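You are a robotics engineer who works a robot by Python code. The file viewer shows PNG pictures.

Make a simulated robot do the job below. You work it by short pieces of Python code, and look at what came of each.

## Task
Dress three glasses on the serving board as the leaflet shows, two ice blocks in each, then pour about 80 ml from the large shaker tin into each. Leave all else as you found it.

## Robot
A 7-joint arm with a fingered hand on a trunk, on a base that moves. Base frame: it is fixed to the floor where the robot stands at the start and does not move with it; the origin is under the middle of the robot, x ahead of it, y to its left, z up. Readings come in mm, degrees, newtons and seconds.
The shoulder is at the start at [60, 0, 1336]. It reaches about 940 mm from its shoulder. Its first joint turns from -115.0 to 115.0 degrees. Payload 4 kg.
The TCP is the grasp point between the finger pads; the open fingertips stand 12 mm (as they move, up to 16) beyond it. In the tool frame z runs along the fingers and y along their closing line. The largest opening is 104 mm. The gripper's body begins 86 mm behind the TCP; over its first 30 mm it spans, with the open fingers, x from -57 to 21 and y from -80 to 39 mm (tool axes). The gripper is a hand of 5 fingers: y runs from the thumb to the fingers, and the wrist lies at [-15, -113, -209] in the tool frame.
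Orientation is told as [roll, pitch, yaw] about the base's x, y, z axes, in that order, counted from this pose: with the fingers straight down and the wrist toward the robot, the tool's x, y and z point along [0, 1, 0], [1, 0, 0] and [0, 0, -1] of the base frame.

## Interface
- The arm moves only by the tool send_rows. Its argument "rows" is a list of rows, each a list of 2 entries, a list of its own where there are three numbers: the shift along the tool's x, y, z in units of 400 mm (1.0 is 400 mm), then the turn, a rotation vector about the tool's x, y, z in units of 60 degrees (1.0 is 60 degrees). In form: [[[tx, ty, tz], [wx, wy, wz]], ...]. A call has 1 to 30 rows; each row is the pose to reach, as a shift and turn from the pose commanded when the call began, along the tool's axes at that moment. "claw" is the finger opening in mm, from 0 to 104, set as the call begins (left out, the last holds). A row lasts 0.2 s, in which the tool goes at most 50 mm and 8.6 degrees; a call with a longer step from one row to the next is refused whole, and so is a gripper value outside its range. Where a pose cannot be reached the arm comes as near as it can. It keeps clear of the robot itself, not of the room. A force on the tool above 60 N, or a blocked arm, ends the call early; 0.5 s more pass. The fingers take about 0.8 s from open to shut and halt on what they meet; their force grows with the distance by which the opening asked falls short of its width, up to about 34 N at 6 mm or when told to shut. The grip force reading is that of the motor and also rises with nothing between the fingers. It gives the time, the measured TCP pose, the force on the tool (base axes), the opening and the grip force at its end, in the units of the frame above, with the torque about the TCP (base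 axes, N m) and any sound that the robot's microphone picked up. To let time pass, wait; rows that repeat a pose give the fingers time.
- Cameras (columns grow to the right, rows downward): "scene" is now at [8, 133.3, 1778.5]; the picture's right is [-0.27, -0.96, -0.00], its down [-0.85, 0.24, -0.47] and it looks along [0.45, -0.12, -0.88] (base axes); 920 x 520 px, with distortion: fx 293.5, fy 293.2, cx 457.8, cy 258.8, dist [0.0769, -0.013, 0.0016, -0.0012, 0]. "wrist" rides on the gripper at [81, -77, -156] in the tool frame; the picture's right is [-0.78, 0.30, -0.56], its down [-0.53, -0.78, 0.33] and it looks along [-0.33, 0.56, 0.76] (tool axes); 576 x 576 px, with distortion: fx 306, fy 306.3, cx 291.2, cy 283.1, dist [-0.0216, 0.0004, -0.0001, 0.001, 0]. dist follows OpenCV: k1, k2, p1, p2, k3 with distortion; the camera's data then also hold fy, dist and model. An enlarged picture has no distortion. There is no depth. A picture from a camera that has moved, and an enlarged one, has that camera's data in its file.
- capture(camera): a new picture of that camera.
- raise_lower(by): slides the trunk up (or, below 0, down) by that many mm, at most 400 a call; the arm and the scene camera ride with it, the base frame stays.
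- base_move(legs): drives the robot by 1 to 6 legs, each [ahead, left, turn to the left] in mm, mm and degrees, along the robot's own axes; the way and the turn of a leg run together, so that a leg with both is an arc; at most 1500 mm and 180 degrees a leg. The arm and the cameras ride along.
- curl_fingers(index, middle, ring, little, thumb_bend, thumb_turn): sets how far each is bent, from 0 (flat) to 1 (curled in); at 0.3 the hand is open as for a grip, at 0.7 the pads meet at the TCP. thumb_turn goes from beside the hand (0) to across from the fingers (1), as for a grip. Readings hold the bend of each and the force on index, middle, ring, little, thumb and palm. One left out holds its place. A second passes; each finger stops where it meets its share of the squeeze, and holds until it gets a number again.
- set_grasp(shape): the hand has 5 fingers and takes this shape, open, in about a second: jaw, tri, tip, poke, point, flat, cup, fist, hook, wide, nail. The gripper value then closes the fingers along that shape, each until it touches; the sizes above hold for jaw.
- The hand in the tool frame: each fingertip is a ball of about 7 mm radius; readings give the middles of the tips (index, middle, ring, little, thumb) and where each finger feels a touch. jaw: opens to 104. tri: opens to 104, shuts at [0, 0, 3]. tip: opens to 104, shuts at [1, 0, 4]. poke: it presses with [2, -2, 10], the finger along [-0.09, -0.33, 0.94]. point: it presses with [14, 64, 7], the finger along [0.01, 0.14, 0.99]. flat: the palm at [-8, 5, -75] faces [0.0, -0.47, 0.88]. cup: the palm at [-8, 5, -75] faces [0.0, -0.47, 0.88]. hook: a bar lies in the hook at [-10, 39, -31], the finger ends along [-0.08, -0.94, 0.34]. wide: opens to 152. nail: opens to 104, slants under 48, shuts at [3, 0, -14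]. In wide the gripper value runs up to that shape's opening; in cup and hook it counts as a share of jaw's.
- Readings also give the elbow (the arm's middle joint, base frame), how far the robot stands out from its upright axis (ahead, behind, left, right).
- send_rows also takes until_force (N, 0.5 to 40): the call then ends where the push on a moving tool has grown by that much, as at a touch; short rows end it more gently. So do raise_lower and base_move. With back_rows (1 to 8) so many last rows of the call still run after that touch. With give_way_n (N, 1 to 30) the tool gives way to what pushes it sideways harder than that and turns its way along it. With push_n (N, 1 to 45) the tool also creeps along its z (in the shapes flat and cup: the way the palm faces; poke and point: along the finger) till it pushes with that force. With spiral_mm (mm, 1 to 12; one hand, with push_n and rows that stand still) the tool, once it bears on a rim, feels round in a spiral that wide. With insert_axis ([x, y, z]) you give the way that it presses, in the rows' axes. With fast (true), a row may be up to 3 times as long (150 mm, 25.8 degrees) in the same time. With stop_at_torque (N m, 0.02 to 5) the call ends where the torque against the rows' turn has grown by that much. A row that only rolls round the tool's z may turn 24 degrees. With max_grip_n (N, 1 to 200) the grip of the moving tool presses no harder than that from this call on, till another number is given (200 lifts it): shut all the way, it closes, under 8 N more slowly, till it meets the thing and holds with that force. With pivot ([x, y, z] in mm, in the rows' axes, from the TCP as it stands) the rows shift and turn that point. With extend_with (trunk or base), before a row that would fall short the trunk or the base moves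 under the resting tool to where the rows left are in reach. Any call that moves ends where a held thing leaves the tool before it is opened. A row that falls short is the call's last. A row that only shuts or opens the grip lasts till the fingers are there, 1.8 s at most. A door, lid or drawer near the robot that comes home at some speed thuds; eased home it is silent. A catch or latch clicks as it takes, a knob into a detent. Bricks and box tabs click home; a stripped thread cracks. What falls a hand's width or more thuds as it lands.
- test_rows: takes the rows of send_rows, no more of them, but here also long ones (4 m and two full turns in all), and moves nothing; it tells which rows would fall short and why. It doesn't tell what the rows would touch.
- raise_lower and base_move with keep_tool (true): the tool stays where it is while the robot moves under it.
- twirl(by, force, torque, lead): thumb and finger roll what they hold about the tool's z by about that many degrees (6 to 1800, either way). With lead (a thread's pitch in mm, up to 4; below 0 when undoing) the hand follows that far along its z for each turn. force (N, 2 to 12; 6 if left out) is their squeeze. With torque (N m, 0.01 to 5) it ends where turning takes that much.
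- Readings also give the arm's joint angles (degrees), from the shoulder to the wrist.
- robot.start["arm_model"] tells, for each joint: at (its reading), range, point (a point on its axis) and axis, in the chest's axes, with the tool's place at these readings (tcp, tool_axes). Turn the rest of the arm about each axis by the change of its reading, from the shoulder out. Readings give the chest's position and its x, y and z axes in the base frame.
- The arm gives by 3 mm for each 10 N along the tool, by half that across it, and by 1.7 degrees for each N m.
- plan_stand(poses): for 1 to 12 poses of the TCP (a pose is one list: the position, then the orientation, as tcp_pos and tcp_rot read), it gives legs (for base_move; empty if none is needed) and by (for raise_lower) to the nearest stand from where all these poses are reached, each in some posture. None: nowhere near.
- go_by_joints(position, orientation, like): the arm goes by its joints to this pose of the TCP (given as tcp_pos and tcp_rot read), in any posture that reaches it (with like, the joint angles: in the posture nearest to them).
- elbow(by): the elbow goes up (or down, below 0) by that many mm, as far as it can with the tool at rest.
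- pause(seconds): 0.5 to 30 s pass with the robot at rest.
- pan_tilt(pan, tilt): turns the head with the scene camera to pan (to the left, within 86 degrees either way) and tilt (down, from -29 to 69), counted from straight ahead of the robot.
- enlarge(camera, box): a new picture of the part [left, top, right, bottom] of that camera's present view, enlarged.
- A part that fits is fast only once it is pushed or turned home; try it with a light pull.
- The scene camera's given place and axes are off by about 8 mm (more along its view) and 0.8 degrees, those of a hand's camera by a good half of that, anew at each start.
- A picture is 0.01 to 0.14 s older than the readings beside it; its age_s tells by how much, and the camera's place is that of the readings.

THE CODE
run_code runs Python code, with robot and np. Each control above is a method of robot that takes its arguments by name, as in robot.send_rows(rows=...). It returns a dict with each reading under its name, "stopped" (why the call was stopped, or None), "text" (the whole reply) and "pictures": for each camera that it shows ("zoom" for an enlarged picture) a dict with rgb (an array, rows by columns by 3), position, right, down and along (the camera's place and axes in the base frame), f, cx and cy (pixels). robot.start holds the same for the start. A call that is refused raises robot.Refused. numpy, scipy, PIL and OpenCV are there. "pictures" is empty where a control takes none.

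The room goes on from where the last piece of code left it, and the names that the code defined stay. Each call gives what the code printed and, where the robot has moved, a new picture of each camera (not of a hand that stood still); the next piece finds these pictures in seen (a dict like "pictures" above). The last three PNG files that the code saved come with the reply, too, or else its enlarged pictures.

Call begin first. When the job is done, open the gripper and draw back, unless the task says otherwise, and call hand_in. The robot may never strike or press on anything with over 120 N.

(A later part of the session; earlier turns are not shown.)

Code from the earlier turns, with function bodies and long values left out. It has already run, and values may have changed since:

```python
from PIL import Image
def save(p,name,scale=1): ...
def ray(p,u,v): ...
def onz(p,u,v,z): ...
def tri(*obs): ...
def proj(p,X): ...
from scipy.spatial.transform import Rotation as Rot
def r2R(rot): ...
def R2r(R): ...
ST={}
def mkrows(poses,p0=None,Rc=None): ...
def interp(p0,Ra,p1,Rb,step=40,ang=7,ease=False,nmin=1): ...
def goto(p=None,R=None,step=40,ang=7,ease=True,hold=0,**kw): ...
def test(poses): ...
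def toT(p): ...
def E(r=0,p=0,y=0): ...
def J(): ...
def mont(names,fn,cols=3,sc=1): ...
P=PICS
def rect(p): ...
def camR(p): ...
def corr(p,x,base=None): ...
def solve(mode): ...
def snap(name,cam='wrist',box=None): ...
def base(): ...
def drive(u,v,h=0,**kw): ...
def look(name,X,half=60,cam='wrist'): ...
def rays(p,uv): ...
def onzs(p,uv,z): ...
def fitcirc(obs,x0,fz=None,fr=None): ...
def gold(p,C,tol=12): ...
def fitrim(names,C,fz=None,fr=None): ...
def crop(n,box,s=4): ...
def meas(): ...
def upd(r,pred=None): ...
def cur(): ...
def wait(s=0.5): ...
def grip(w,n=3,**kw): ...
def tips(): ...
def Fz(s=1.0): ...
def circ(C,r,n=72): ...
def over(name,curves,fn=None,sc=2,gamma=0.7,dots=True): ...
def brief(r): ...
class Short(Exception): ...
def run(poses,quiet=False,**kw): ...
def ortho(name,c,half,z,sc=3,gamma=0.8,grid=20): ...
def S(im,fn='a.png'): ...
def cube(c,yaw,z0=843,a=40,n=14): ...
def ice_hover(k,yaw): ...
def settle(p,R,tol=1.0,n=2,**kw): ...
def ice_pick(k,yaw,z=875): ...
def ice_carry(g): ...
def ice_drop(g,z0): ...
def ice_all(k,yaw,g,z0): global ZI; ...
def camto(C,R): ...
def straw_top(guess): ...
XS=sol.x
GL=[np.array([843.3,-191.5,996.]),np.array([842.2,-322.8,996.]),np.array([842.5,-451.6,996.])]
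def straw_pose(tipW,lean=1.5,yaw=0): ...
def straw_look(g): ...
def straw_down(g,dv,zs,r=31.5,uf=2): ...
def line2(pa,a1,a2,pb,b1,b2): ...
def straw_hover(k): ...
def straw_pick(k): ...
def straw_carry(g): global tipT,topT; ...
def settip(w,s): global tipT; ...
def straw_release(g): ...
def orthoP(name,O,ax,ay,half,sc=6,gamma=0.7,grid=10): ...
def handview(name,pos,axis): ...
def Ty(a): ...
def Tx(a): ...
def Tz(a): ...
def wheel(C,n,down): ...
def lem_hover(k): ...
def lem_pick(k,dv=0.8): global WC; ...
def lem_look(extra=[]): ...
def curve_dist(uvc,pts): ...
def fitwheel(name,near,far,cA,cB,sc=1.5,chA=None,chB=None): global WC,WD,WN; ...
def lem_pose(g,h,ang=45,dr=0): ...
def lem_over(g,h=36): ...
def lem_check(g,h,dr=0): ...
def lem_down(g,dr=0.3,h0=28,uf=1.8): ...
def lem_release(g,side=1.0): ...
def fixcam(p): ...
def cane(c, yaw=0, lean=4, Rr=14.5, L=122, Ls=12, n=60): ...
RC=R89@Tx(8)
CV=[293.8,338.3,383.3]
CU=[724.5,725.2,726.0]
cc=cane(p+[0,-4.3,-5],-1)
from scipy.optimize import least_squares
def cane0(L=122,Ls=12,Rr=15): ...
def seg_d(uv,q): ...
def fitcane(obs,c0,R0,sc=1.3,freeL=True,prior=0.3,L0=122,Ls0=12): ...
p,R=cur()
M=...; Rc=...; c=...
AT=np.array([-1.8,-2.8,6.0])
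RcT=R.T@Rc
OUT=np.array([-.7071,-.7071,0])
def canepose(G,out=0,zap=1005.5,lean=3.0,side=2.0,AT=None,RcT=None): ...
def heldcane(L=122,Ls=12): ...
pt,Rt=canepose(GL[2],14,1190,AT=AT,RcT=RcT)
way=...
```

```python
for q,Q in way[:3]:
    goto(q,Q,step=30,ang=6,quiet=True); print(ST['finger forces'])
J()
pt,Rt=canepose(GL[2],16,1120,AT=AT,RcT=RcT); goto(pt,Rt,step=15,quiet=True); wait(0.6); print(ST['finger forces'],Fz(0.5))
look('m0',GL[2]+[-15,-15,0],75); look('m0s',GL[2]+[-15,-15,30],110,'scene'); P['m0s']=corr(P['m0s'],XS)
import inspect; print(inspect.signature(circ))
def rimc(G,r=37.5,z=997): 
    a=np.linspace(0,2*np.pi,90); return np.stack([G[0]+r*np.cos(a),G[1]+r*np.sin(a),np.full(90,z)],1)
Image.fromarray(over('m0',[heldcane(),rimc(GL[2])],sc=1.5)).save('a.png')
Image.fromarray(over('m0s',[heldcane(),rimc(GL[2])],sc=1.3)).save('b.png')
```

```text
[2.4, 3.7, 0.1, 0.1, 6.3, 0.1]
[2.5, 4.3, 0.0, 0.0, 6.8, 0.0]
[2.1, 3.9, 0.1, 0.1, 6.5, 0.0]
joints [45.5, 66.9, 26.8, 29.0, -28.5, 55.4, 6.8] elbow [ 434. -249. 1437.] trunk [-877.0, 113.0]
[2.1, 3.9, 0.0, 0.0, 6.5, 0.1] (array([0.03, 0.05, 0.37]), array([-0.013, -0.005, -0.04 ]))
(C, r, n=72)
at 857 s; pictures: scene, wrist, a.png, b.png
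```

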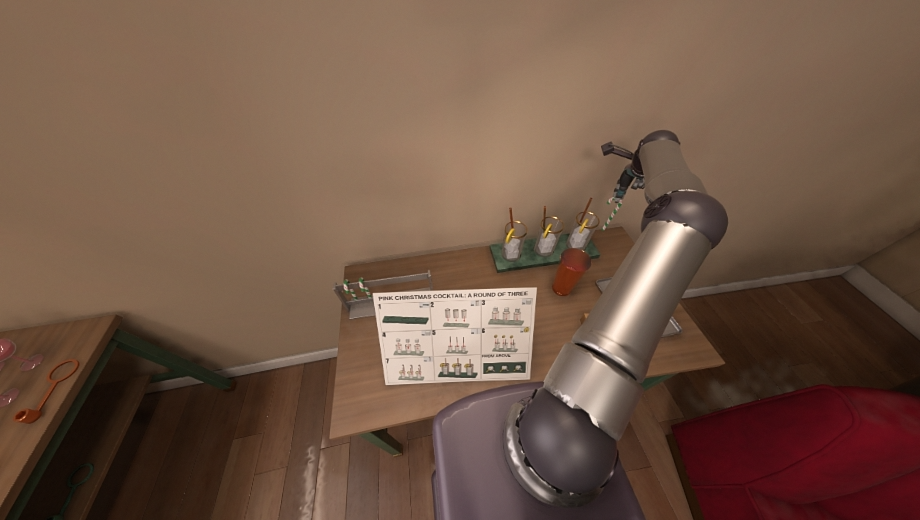

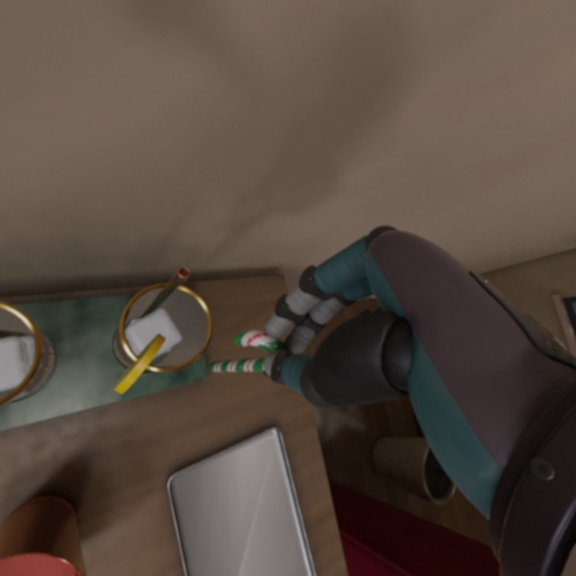

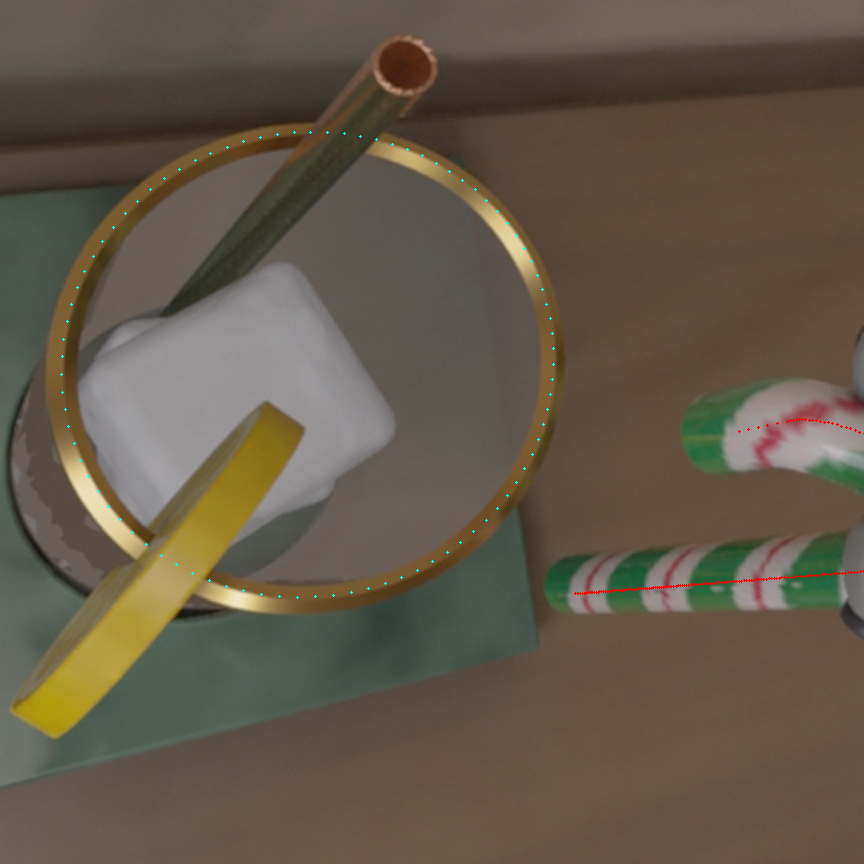

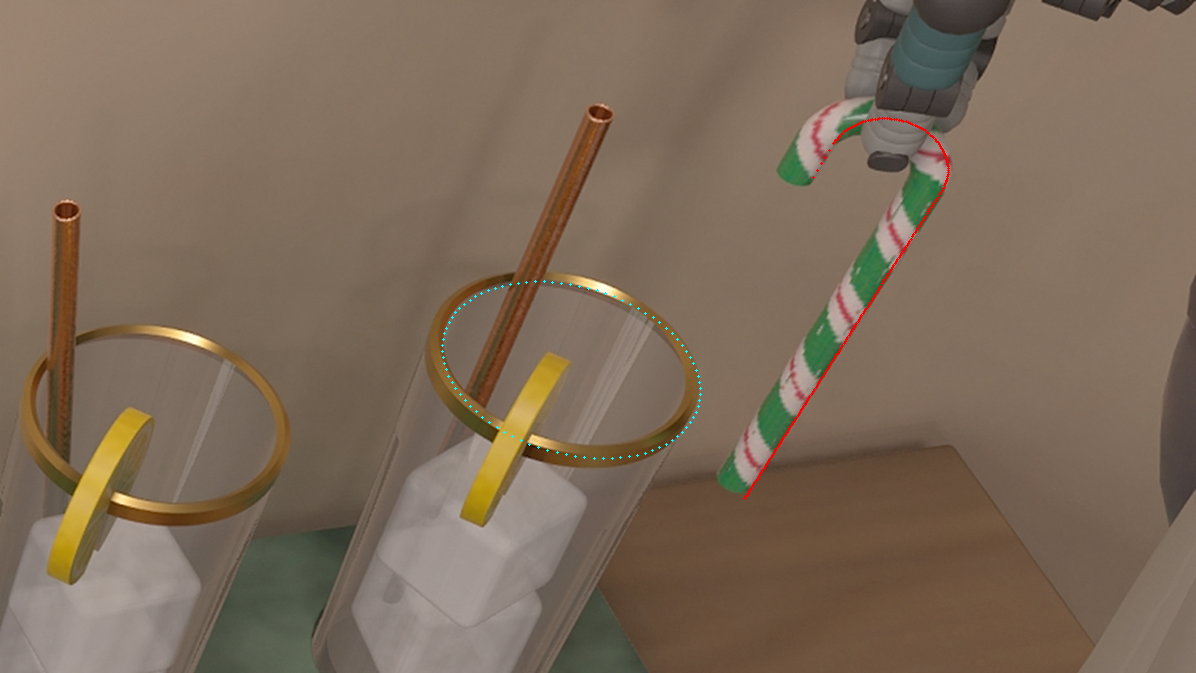

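```python
AT=np.array([0.0,-2.8,5.3])
pt,Rt=canepose(GL[2],14,1080,AT=AT,RcT=RcT); goto(pt,Rt,step=12,quiet=True)
pt,Rt=canepose(GL[2],5,1032,AT=AT,RcT=RcT); goto(pt,Rt,step=10,quiet=True); settle(pt,Rt); print(ST['finger forces'],Fz(0.5),cur()[0]-pt)
look('m0',GL[2]+[-20,-20,0],50); look('m0s',GL[2]+[-15,-15,-20],110,'scene'); P['m0s']=corr(P['m0s'],XS)
Image.fromarray(over('m0',[heldcane(),rimc(GL[2])],sc=1.5)).save('a.png')
Image.fromarray(over('m0s',[heldcane(),rimc(GL[2])],sc=1.3)).save('b.png')
```

```text
[2.2, 4.3, 0.0, 0.1, 6.6, 0.0] (array([-0.04, -0.2 ,  0.22]), array([-0.009,  0.004,  0.02 ])) [-0.19007743  0.1390821  -0.39990569]
at 861 s; pictures: scene, wrist, a.png, b.png
```

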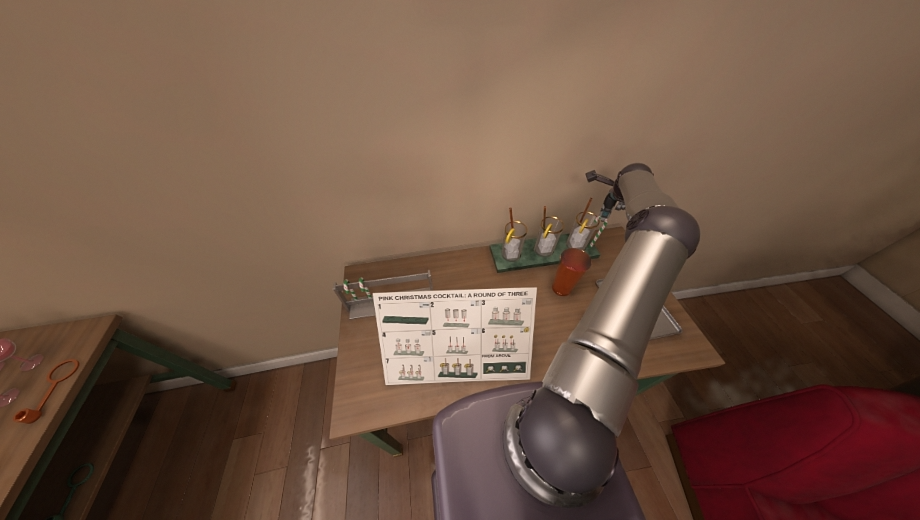

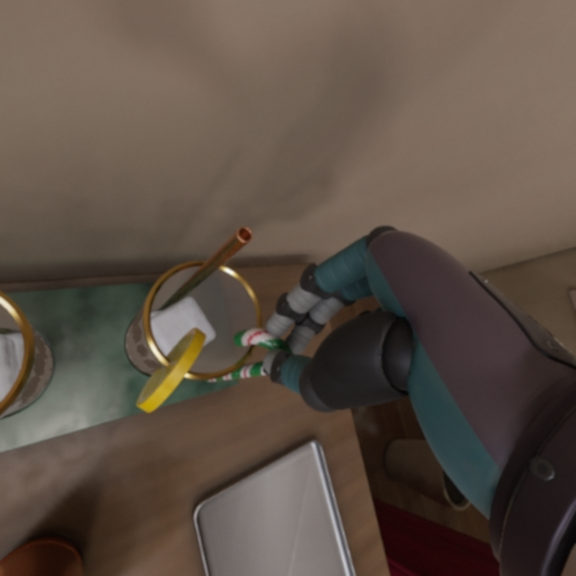

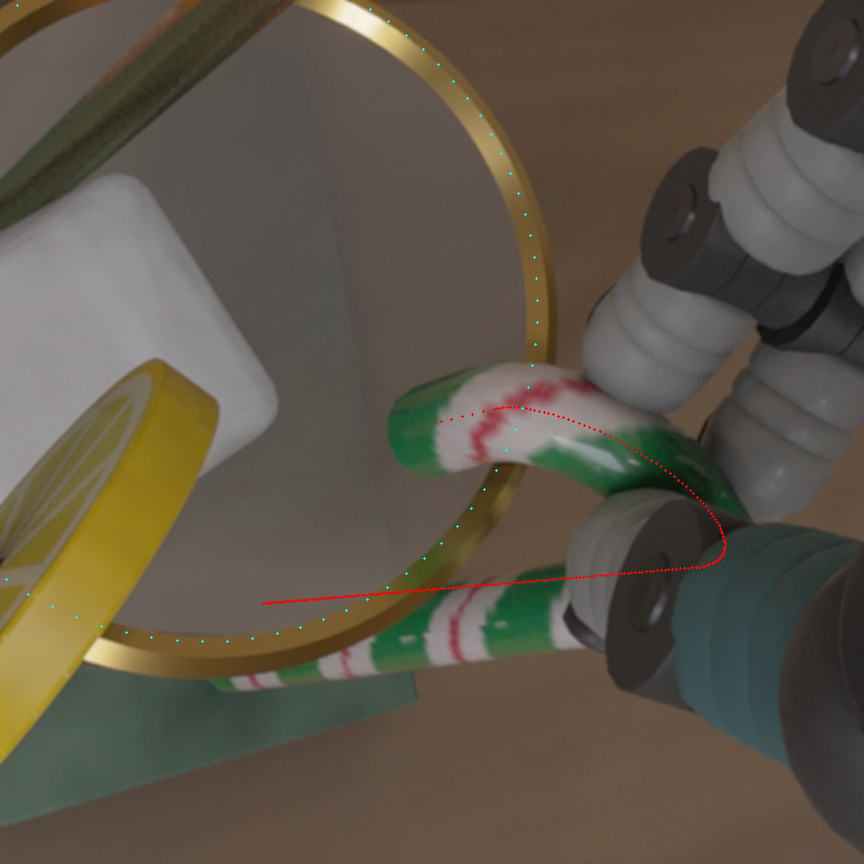

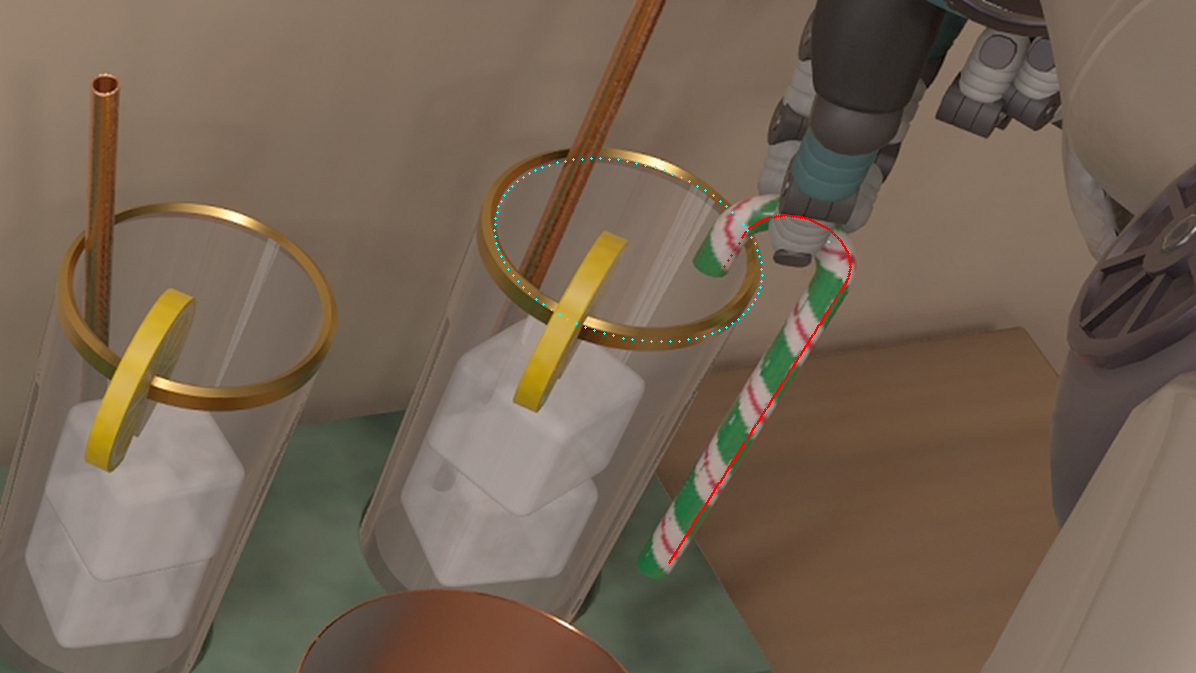

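```python
pt,Rt=canepose(GL[2],1,1006,AT=AT,RcT=RcT); r=goto(pt,Rt,step=5,until_force=2); print(ST['finger forces'],Fz(0.4),cur()[0]-pt, ST['touch']); print(tips().round(1))
look('m0',GL[2]+[-20,-20,0],50); look('m0s',GL[2]+[-15,-15,-40],110,'scene'); P['m0s']=corr(P['m0s'],XS)
Image.fromarray(over('m0',[heldcane(),rimc(GL[2])],sc=1.5)).save('a.png')
Image.fromarray(over('m0s',[heldcane(),rimc(GL[2])],sc=1.3)).save('b.png')
```

```text
pos [ 819.4 -481.8 1011.4] rot [ -0.6   5.2 -39. ] F [-0.5  0.8  0. ] w 0.1 ff 5.4  ['touch: [[8.2, 3.0, 5.6], [-5.9, 0.7, 6.2], -, -, [0.3, -8.3, 7.1]]']
Traceback (most recent call last):
  File "code129", line 2, in <module>
    pt,Rt=canepose(GL[2],1,1006,AT=AT,RcT=RcT); r=goto(pt,Rt,step=5,until_force=2); print(ST['finger forces'],Fz(0.4),cur()[0]-pt, ST['touch']); print(tips().round(1))
                                                                                                              ~~^^^^^
  File "code23", line 2, in Fz
    r=wait(s); return (RT.T@np.array(r.get('mean force',r['ft_force']))).round(2),(RT.T@np.array(r['wrist_torque'])).round(3)
  File "code21", line 25, in wait
    def wait(s=0.5): return upd(robot.pause(seconds=s))
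                                ~~~~~~~~~~~^^^^^^^^^^^
Refused: 0.4 is not a number from 0.5 to 30
at 863 s; pictures: scene, wrist
```

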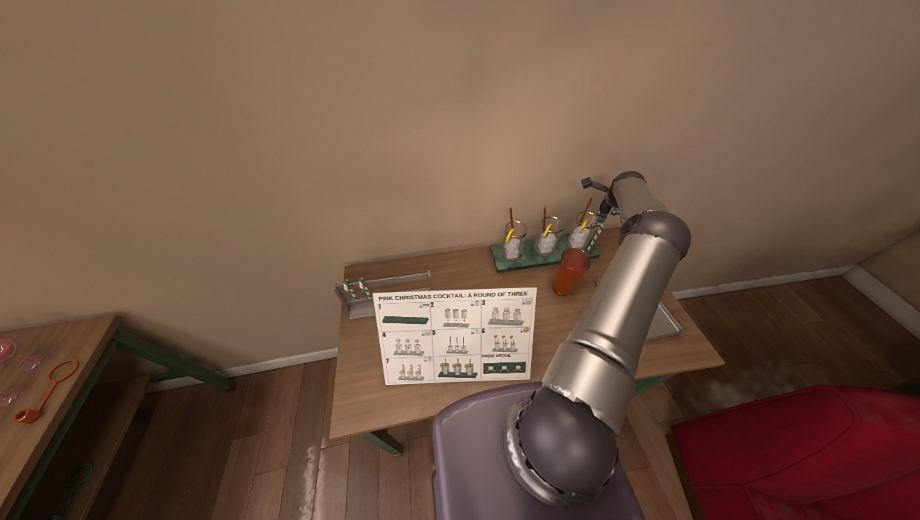

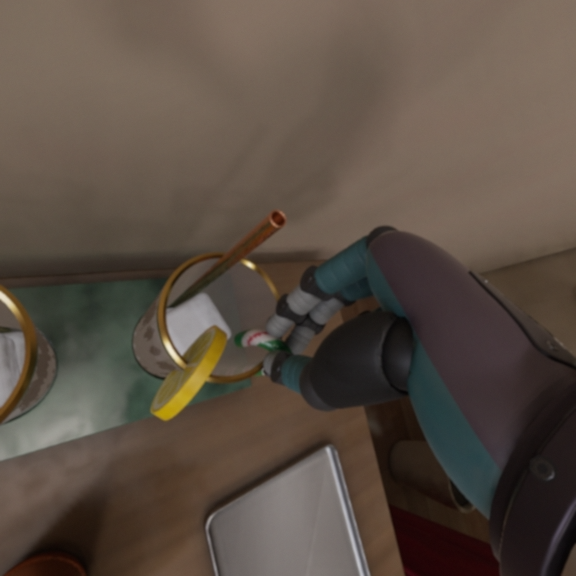

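```python
print(tips().round(1))
look('m0',GL[2]+[-20,-20,0],50); look('m0s',GL[2]+[-15,-15,-40],110,'scene'); P['m0s']=corr(P['m0s'],XS)
Image.fromarray(over('m0',[heldcane(),rimc(GL[2])],sc=1.5)).save('a.png')
Image.fromarray(over('m0s',[heldcane(),rimc(GL[2])],sc=1.3)).save('b.png')
```

```text
[[ 830.8 -479.6 1006.3]
 [ 818.4 -490.5 1006.7]
 [ 804.8 -501.4 1076.3]
 [ 797.8 -509.1 1081.5]
 [ 809.6 -471.5 1008.5]]
at 863 s; pictures: a.png, b.png
```

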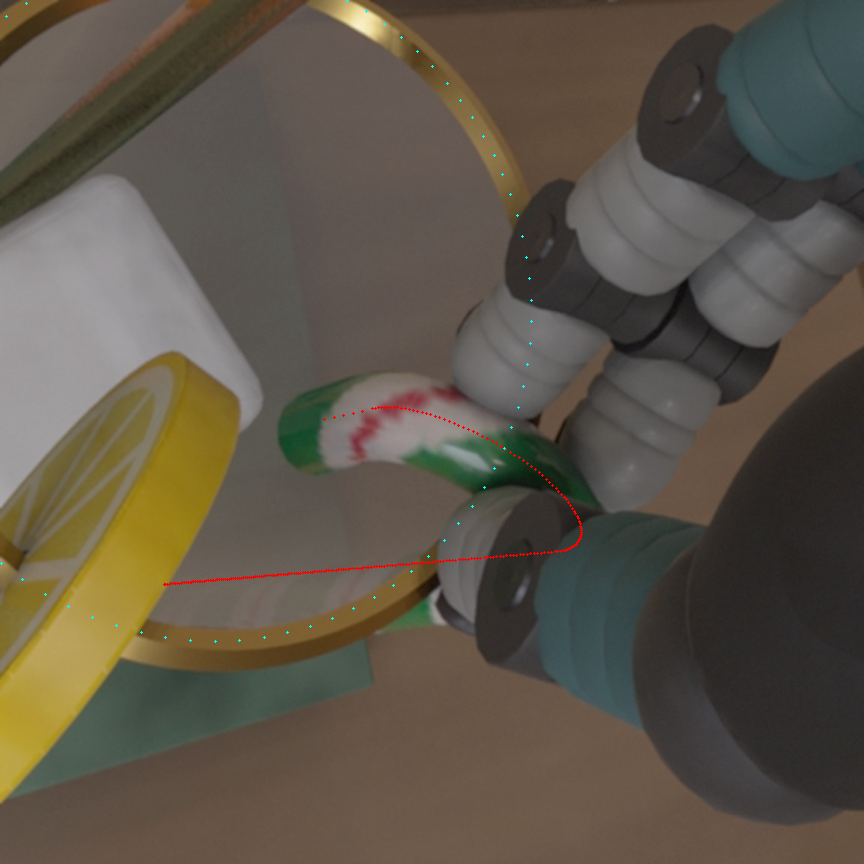

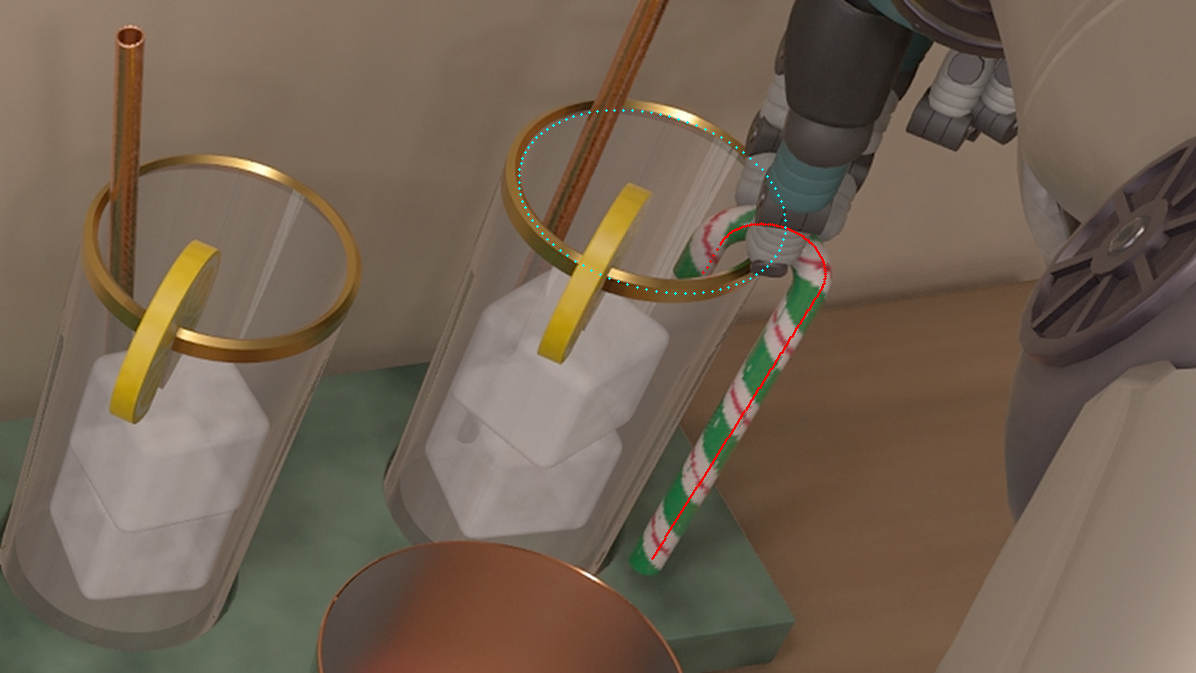

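```python
run([(pt-[0,0,1.3],Rt)]*2); print(ST['finger forces'])
r=grip(22,4); print(Fz(0.5))
p,R=cur(); goto(p+[0,0,30],R,step=8); wait(0.8)
look('m0',GL[2]+[-15,-15,0],70); look('m0s',GL[2]+[-15,-15,-40],110,'scene'); P['m0s']=corr(P['m0s'],XS)
Image.fromarray(over('m0',[rimc(GL[2])],sc=1.5)).save('a.png')
Image.fromarray(over('m0s',[],sc=1.3)).save('b.png')
```

```text
pos [ 819.3 -481.9 1010.5] rot [ -0.6   5.2 -39. ] F [0.9 1.2 1.9] w 0.1 ff 5.1  ['touch: [[8.1, 2.8, 6.5], [-6.2, 0.7, 6.1], -, -, [-0.7, -7.7, 5.4]]']
[2.3, 4.3, 0.0, 0.0, 7.1, 0.0]
pos [ 819.  -481.8 1010.1] rot [ -0.5   5.1 -38.9] F [0.3 0.9 0.7] w 21.6 ff 3.3  ['mean force: [-0.51, 0.79, 0.7]', 'touch: [[5.3, 26.5, 7.6], -, -, -, [3.4, -17.1, 11.4]]']
   tips [[8.5, 21.5, 3.0], [-8.1, 14.8, 3.0], [-25.4, -5.6, -61.4], [-35.1, -7.2, -67.4], [0.3, -13.9, 3.2]] ff [1.6, 0.0, 0.1, 0.0, 0.4, 0.0]
(array([-0.25,  1.22,  0.18]), array([-0.004, -0.009,  0.01 ]))
pos [ 820.6 -481.8 1015.3] rot [ -0.6   5.2 -39.1] F [ 0.6  0.1 -0.8] w 21.2 ff 0.0 STOP stopped in row 4: the held thing left the tool; the commanded pose is now the measured one
at 868 s; pictures: scene, wrist, a.png, b.png
```

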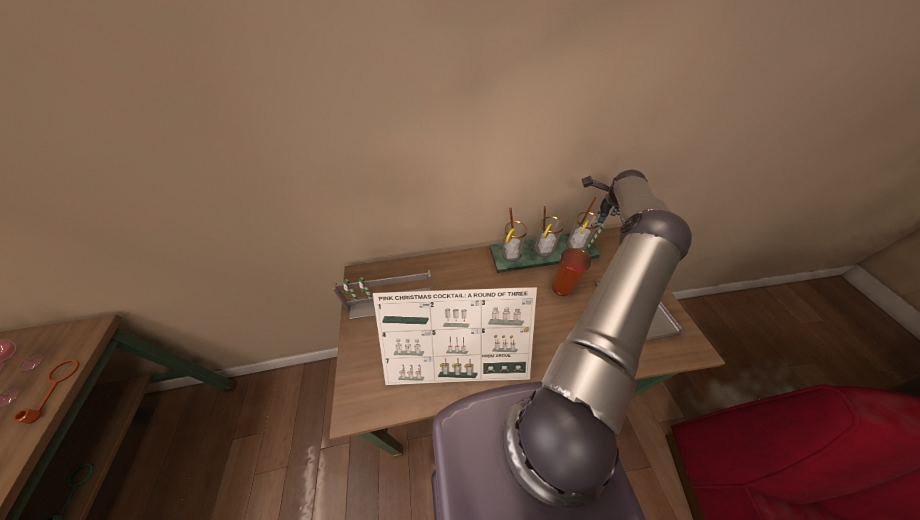

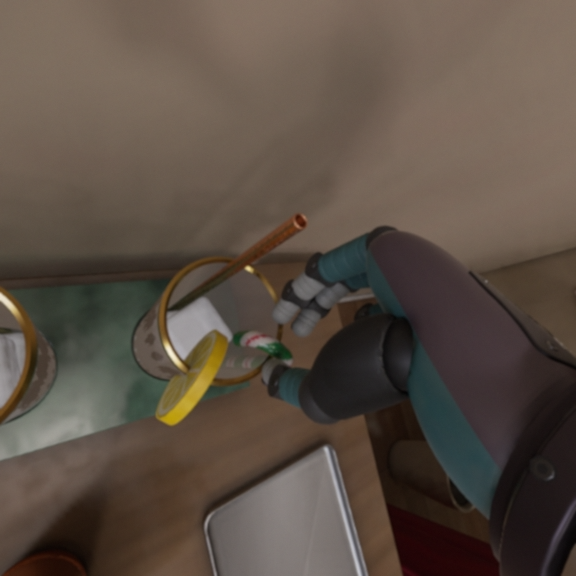

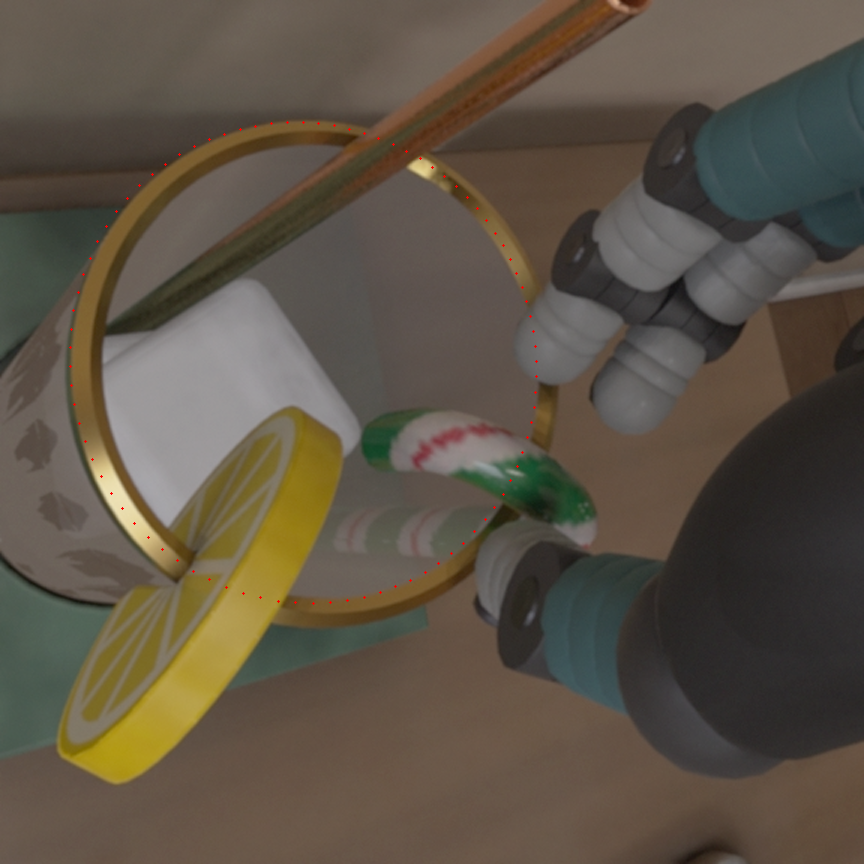

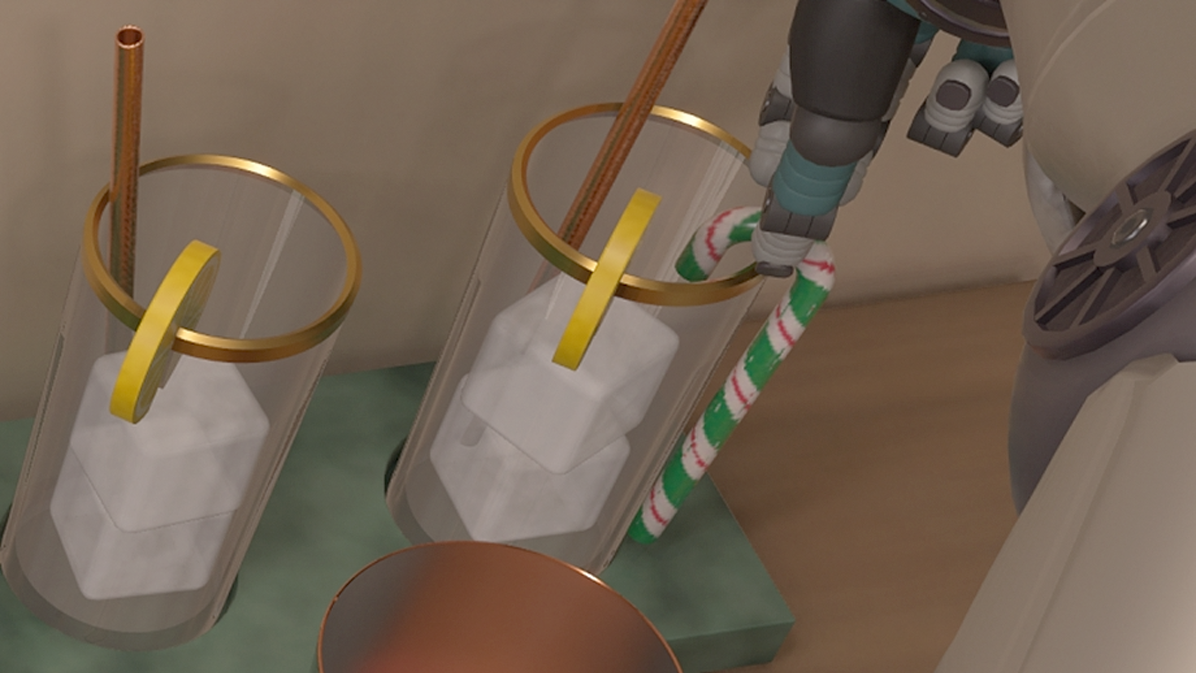

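```python
p,R=cur(); goto(p+[0,0,70],R,step=10,quiet=True)
Rv=E(0,0,-40); pv=camto([GL[2][0]-15,GL[2][1]+20,1270],Rv); print(pv)
goto(pv,Rv,quiet=True); wait(0.6); look('m1',GL[2]+[0,0,0],90)
a=ortho('m1',GL[2][:2],70,998,sc=6,grid=10); 
Image.fromarray(a).save('a.png'); Image.fromarray(over('m1',[rimc(GL[2])],sc=1.5)).save('b.png')
```

```text
[ 836.38511765 -545.00256835 1114.11525789]
at 872 s; pictures: scene, wrist, a.png, b.png
```

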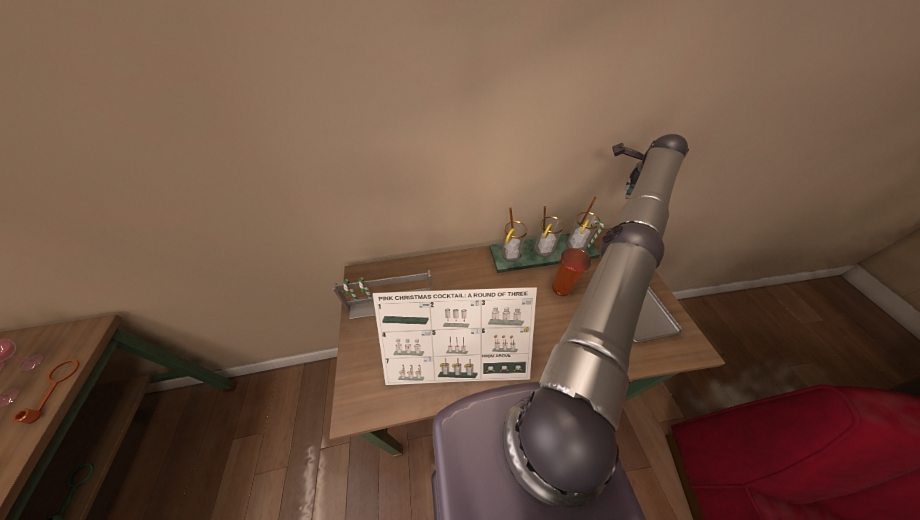

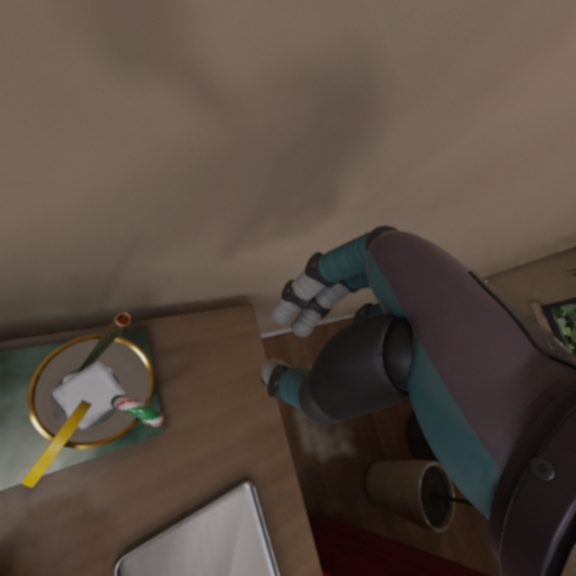

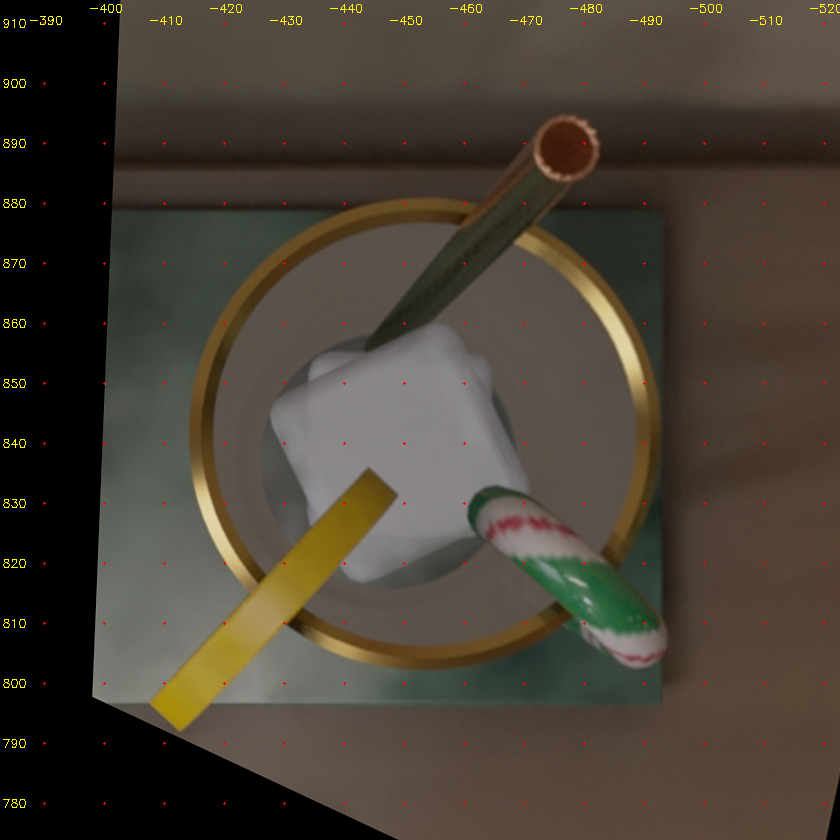

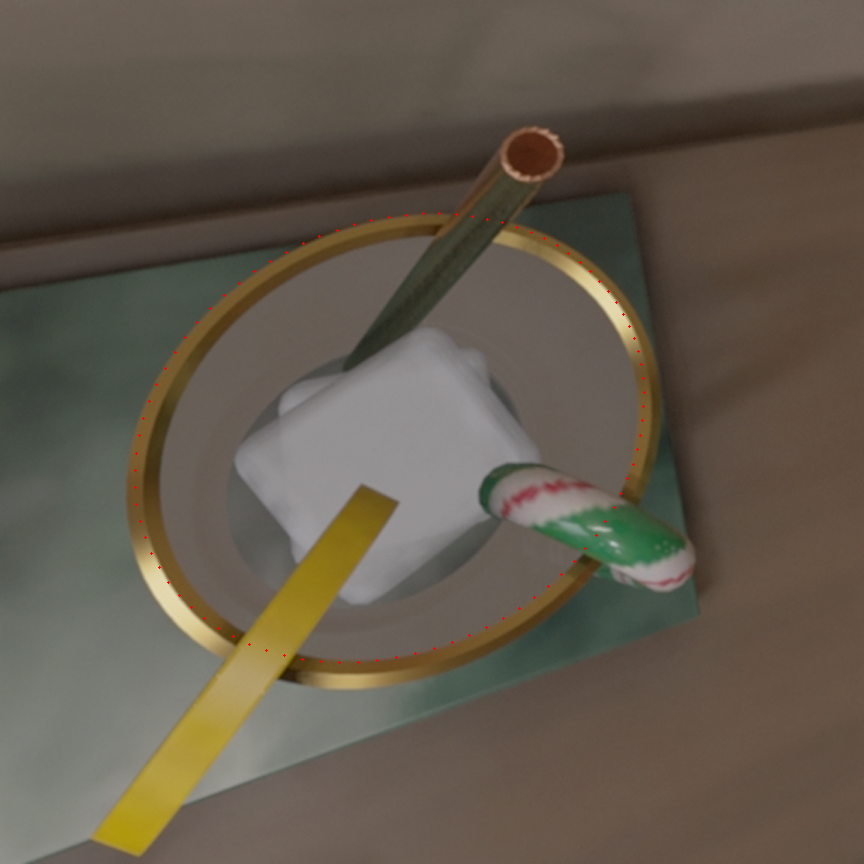

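```python
GL[2]=np.array([842.3,-453.4,998.])
goto([800,-480,1170],E(0,4,-35),quiet=True,claw=24)
goto([780,-150,1180],E(0,4,10),quiet=True); goto([760,100,1170],E(0,4,60),quiet=True)
def precane(i):
    q=np.array([CU[i]-0.2,CV[i],1018]); goto(q+[0,0,50],RC,quiet=True); goto(q,RC,step=15,quiet=True); settle(q,RC,tol=0.7); wait(0.5); J()
    look('n5',[CU[i],CV[i],995],45)
    Image.fromarray(over('n5',[cane([CU[i],CV[i],994.7],-1),tips()],sc=1.5)).save('a.png'); print(tips().round(1))
precane(1)
```

```text
joints [-0.7, 77.4, 58.1, 64.1, -41.4, 45.7, -45.4] elbow [ 550.  -16. 1371.] trunk [-877.0, 113.0]
[[ 716.5  356.7 1011.8]
 [ 733.5  355.6 1011.3]
 [ 749.4  337.9 1074. ]
 [ 761.   337.6 1080.7]
 [ 724.8  318.6 1017.9]]
at 886 s; pictures: scene, wrist, a.png
```

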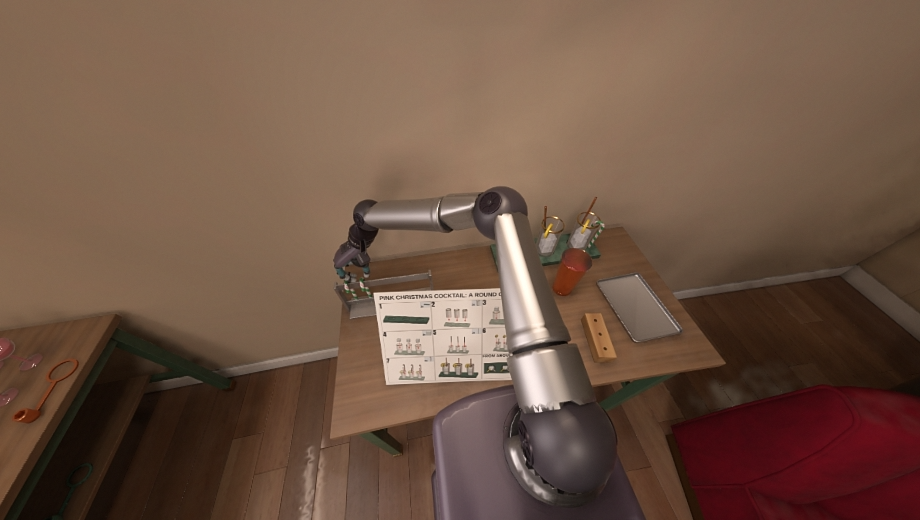

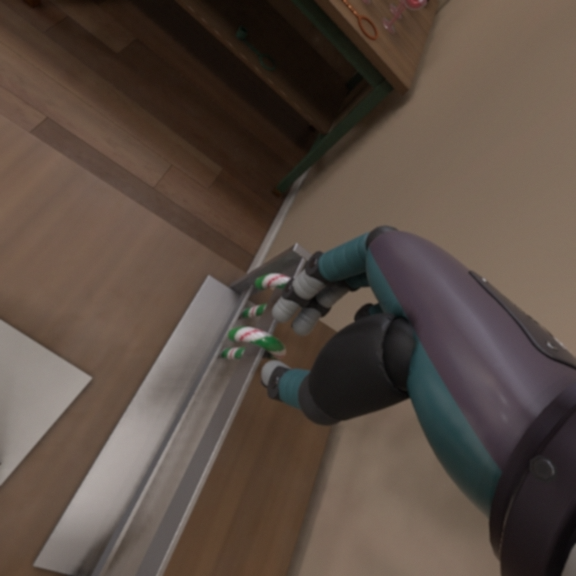

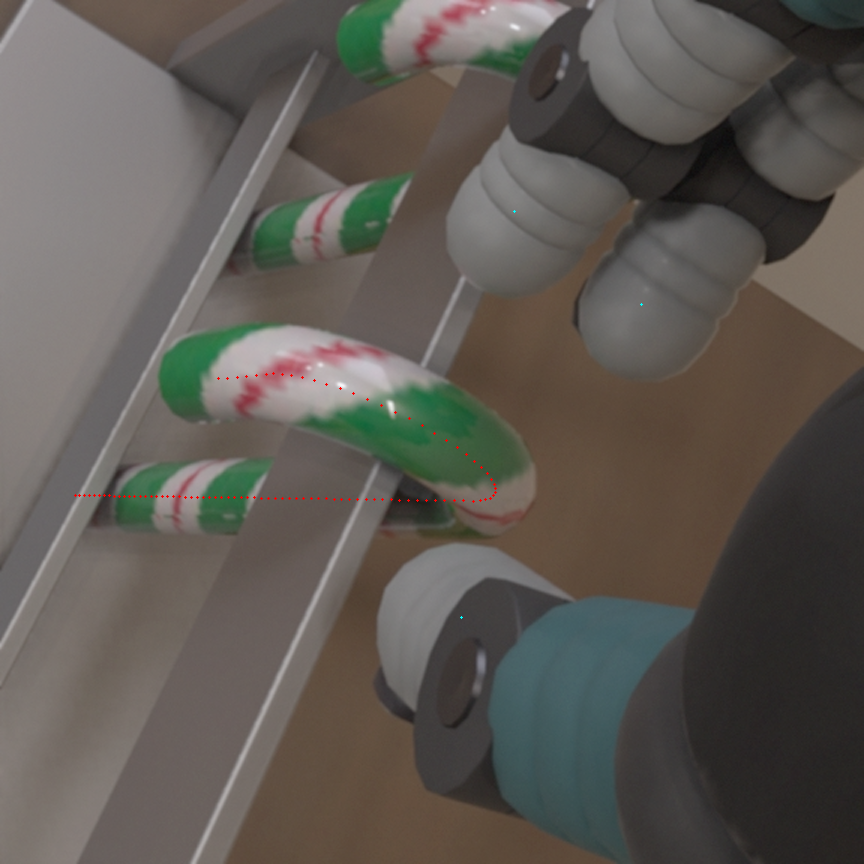

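```python
def takecane(i):
    q=np.array([CU[i]-0.3,CV[i],999.0])
    goto(q+[0,0,3],RC,step=5,quiet=True); settle(q+[0,0,3],RC,tol=0.6)
    r=run([(q+[0,0,1.5],RC),(q,RC),(q,RC)],until_force=2.5); print(ST['finger forces'])
    r=grip(0,4,max_grip_n=5); print(ST['touch'])
    goto(q+[0,0,9],RC,step=3,hold=1); print(ST['fingertips'],ST['finger forces'],ST['touch'])
    snap('n6','wrist',[200,290,340,430]); Image.fromarray(over('n6',[tips()],sc=1.3)).save('a.png')
takecane(1)
```

```text
pos [725.8 338.7 999. ] rot [-0.  8. 89.] F [-0.1 -0.7  0.5] w 23.0 ff 0.0  
[0.1, 0.0, 0.0, 0.0, 0.0, 0.1]
pos [724.9 338.5 999.4] rot [ 0.  8. 89.] F [ 0.  -1.1  2.9] w 2.7 ff 5.0  ['mean force: [0.04, -0.58, 2.53]', 'touch: [[8.3, 4.1, 6.0], [-7.8, 3.7, 6.1], -, -, [0.8, -8.9, 6.5]]']
   tips [[9.6, 8.6, 3.5], [-9.4, 8.7, 3.4], [-24.9, -7.9, -61.9], [-36.3, -8.0, -67.8], [0.2, -11.2, 3.7]] ff [2.3, 2.4, 0.1, 0.1, 8.2, 0.0]
[[8.3, 4.1, 6.0], [-7.8, 3.7, 6.1], None, None, [0.8, -8.9, 6.5]]
pos [ 724.6  338.5 1008. ] rot [ 0.  8. 89.] F [0.6 0.2 0.1] w 3.0 ff 4.8  ['touch: [[8.0, 3.4, 4.8], [-8.0, 3.7, 6.0], -, -, [-0.2, -6.2, 4.9]]']
[[9.6, 8.6, 3.5], [-9.4, 8.7, 3.4], [-24.6, -4.3, -63.9], [-37.5, -5.4, -68.5], [-1.1, -10.9, 3.9]] [2.6, 2.6, 0.0, 0.0, 5.8, 0.0] [[8.0, 3.4, 4.8], [-8.0, 3.7, 6.0], None, None, [-0.2, -6.2, 4.9]]
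at 893 s; pictures: scene, wrist, a.png
```

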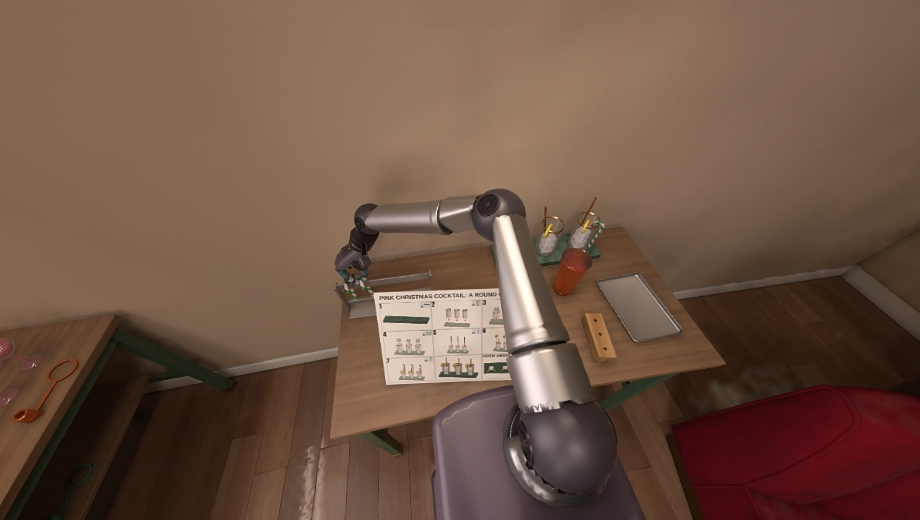

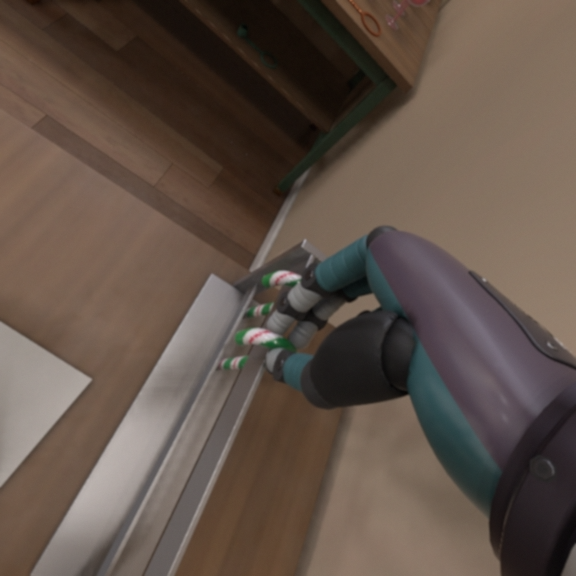

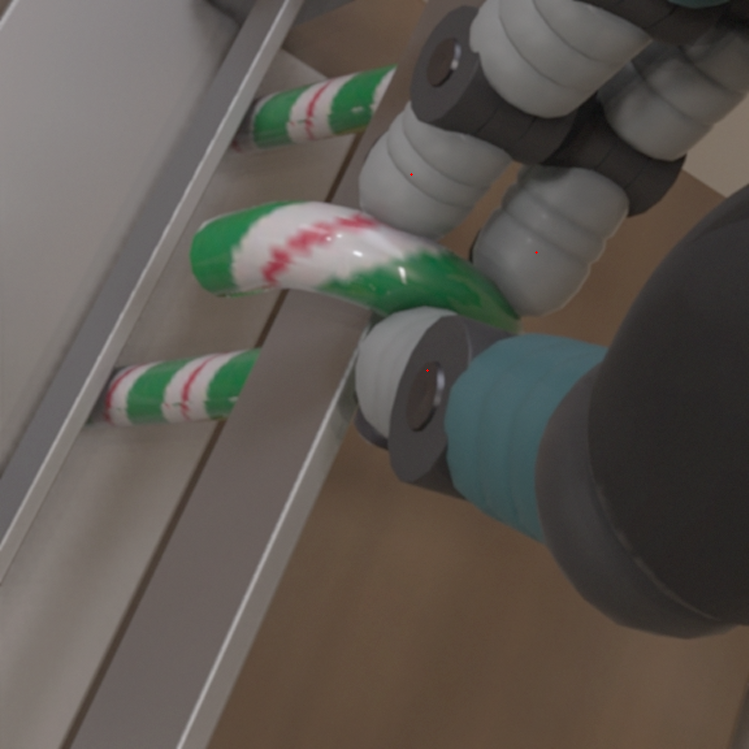

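```python
def mkRcT(yawc=0,lean=3.8,side=3.0):
    z=np.array([-np.sin(np.radians(lean)),-np.sin(np.radians(side)),-1]); z/=np.linalg.norm(z)
    x=np.array([-1,-np.sin(np.radians(yawc)),0]); x=x-z*(x@z); x/=np.linalg.norm(x)
    return np.stack([x,np.cross(z,x),z],1)
def carrycane(i,g):
    goto([CU[i]+2.5,CV[i],1035],RC,step=8,quiet=True)
    goto([745,CV[i]-8,1165],RC,step=22,quiet=True); print(ST['finger forces'])
    goto([760,100,1195.],E(0,4,60),step=35,ang=7,quiet=True); print(ST['finger forces'])
    if g>0: goto([780,-150,1195.],E(0,4,10),step=35,ang=7,quiet=True)
    else: goto([770,-100,1195.],E(0,4,15),step=35,ang=7,quiet=True)
    goto(*canepose(GL[g],16,1190,AT=AT,RcT=RcT),step=30,ang=7,quiet=True)
    pt,Rt=canepose(GL[g],16,1120,AT=AT,RcT=RcT); goto(pt,Rt,step=15,quiet=True); print(ST['finger forces'],ST['fingertips']); J()
    showcane(g,30)
def showcane(g,dz=-20):
    look('m0',GL[g]+[-20,-20,0],70); look('m0s',GL[g]+[-15,-15,dz],110,'scene'); P['m0s']=corr(P['m0s'],XS)
    Image.fromarray(over('m0',[heldcane(),rimc(GL[g])],sc=1.5)).save('a.png')
    Image.fromarray(over('m0s',[heldcane(),rimc(GL[g])],sc=1.3)).save('b.png')
AT=np.array([0,-1.2,5.0]); RcT=mkRcT(0)
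carrycane(1,1)
```

```text
[2.6, 3.0, 0.1, 0.1, 5.9, 0.1]
[2.6, 2.4, 0.0, 0.0, 5.5, 0.0]
[2.8, 2.2, 0.0, 0.0, 5.4, 0.1] [[8.2, 8.7, 3.9], [-9.4, 8.7, 3.4], [-24.6, -4.3, -63.9], [-37.5, -5.4, -68.5], [-1.0, -11.3, 3.7]]
joints [36.2, 53.9, 14.6, 64.4, -35.5, 35.6, 38.1] elbow [ 440. -187. 1501.] trunk [-877.0, 113.0]
at 909 s; pictures: scene, wrist, a.png, b.png
```

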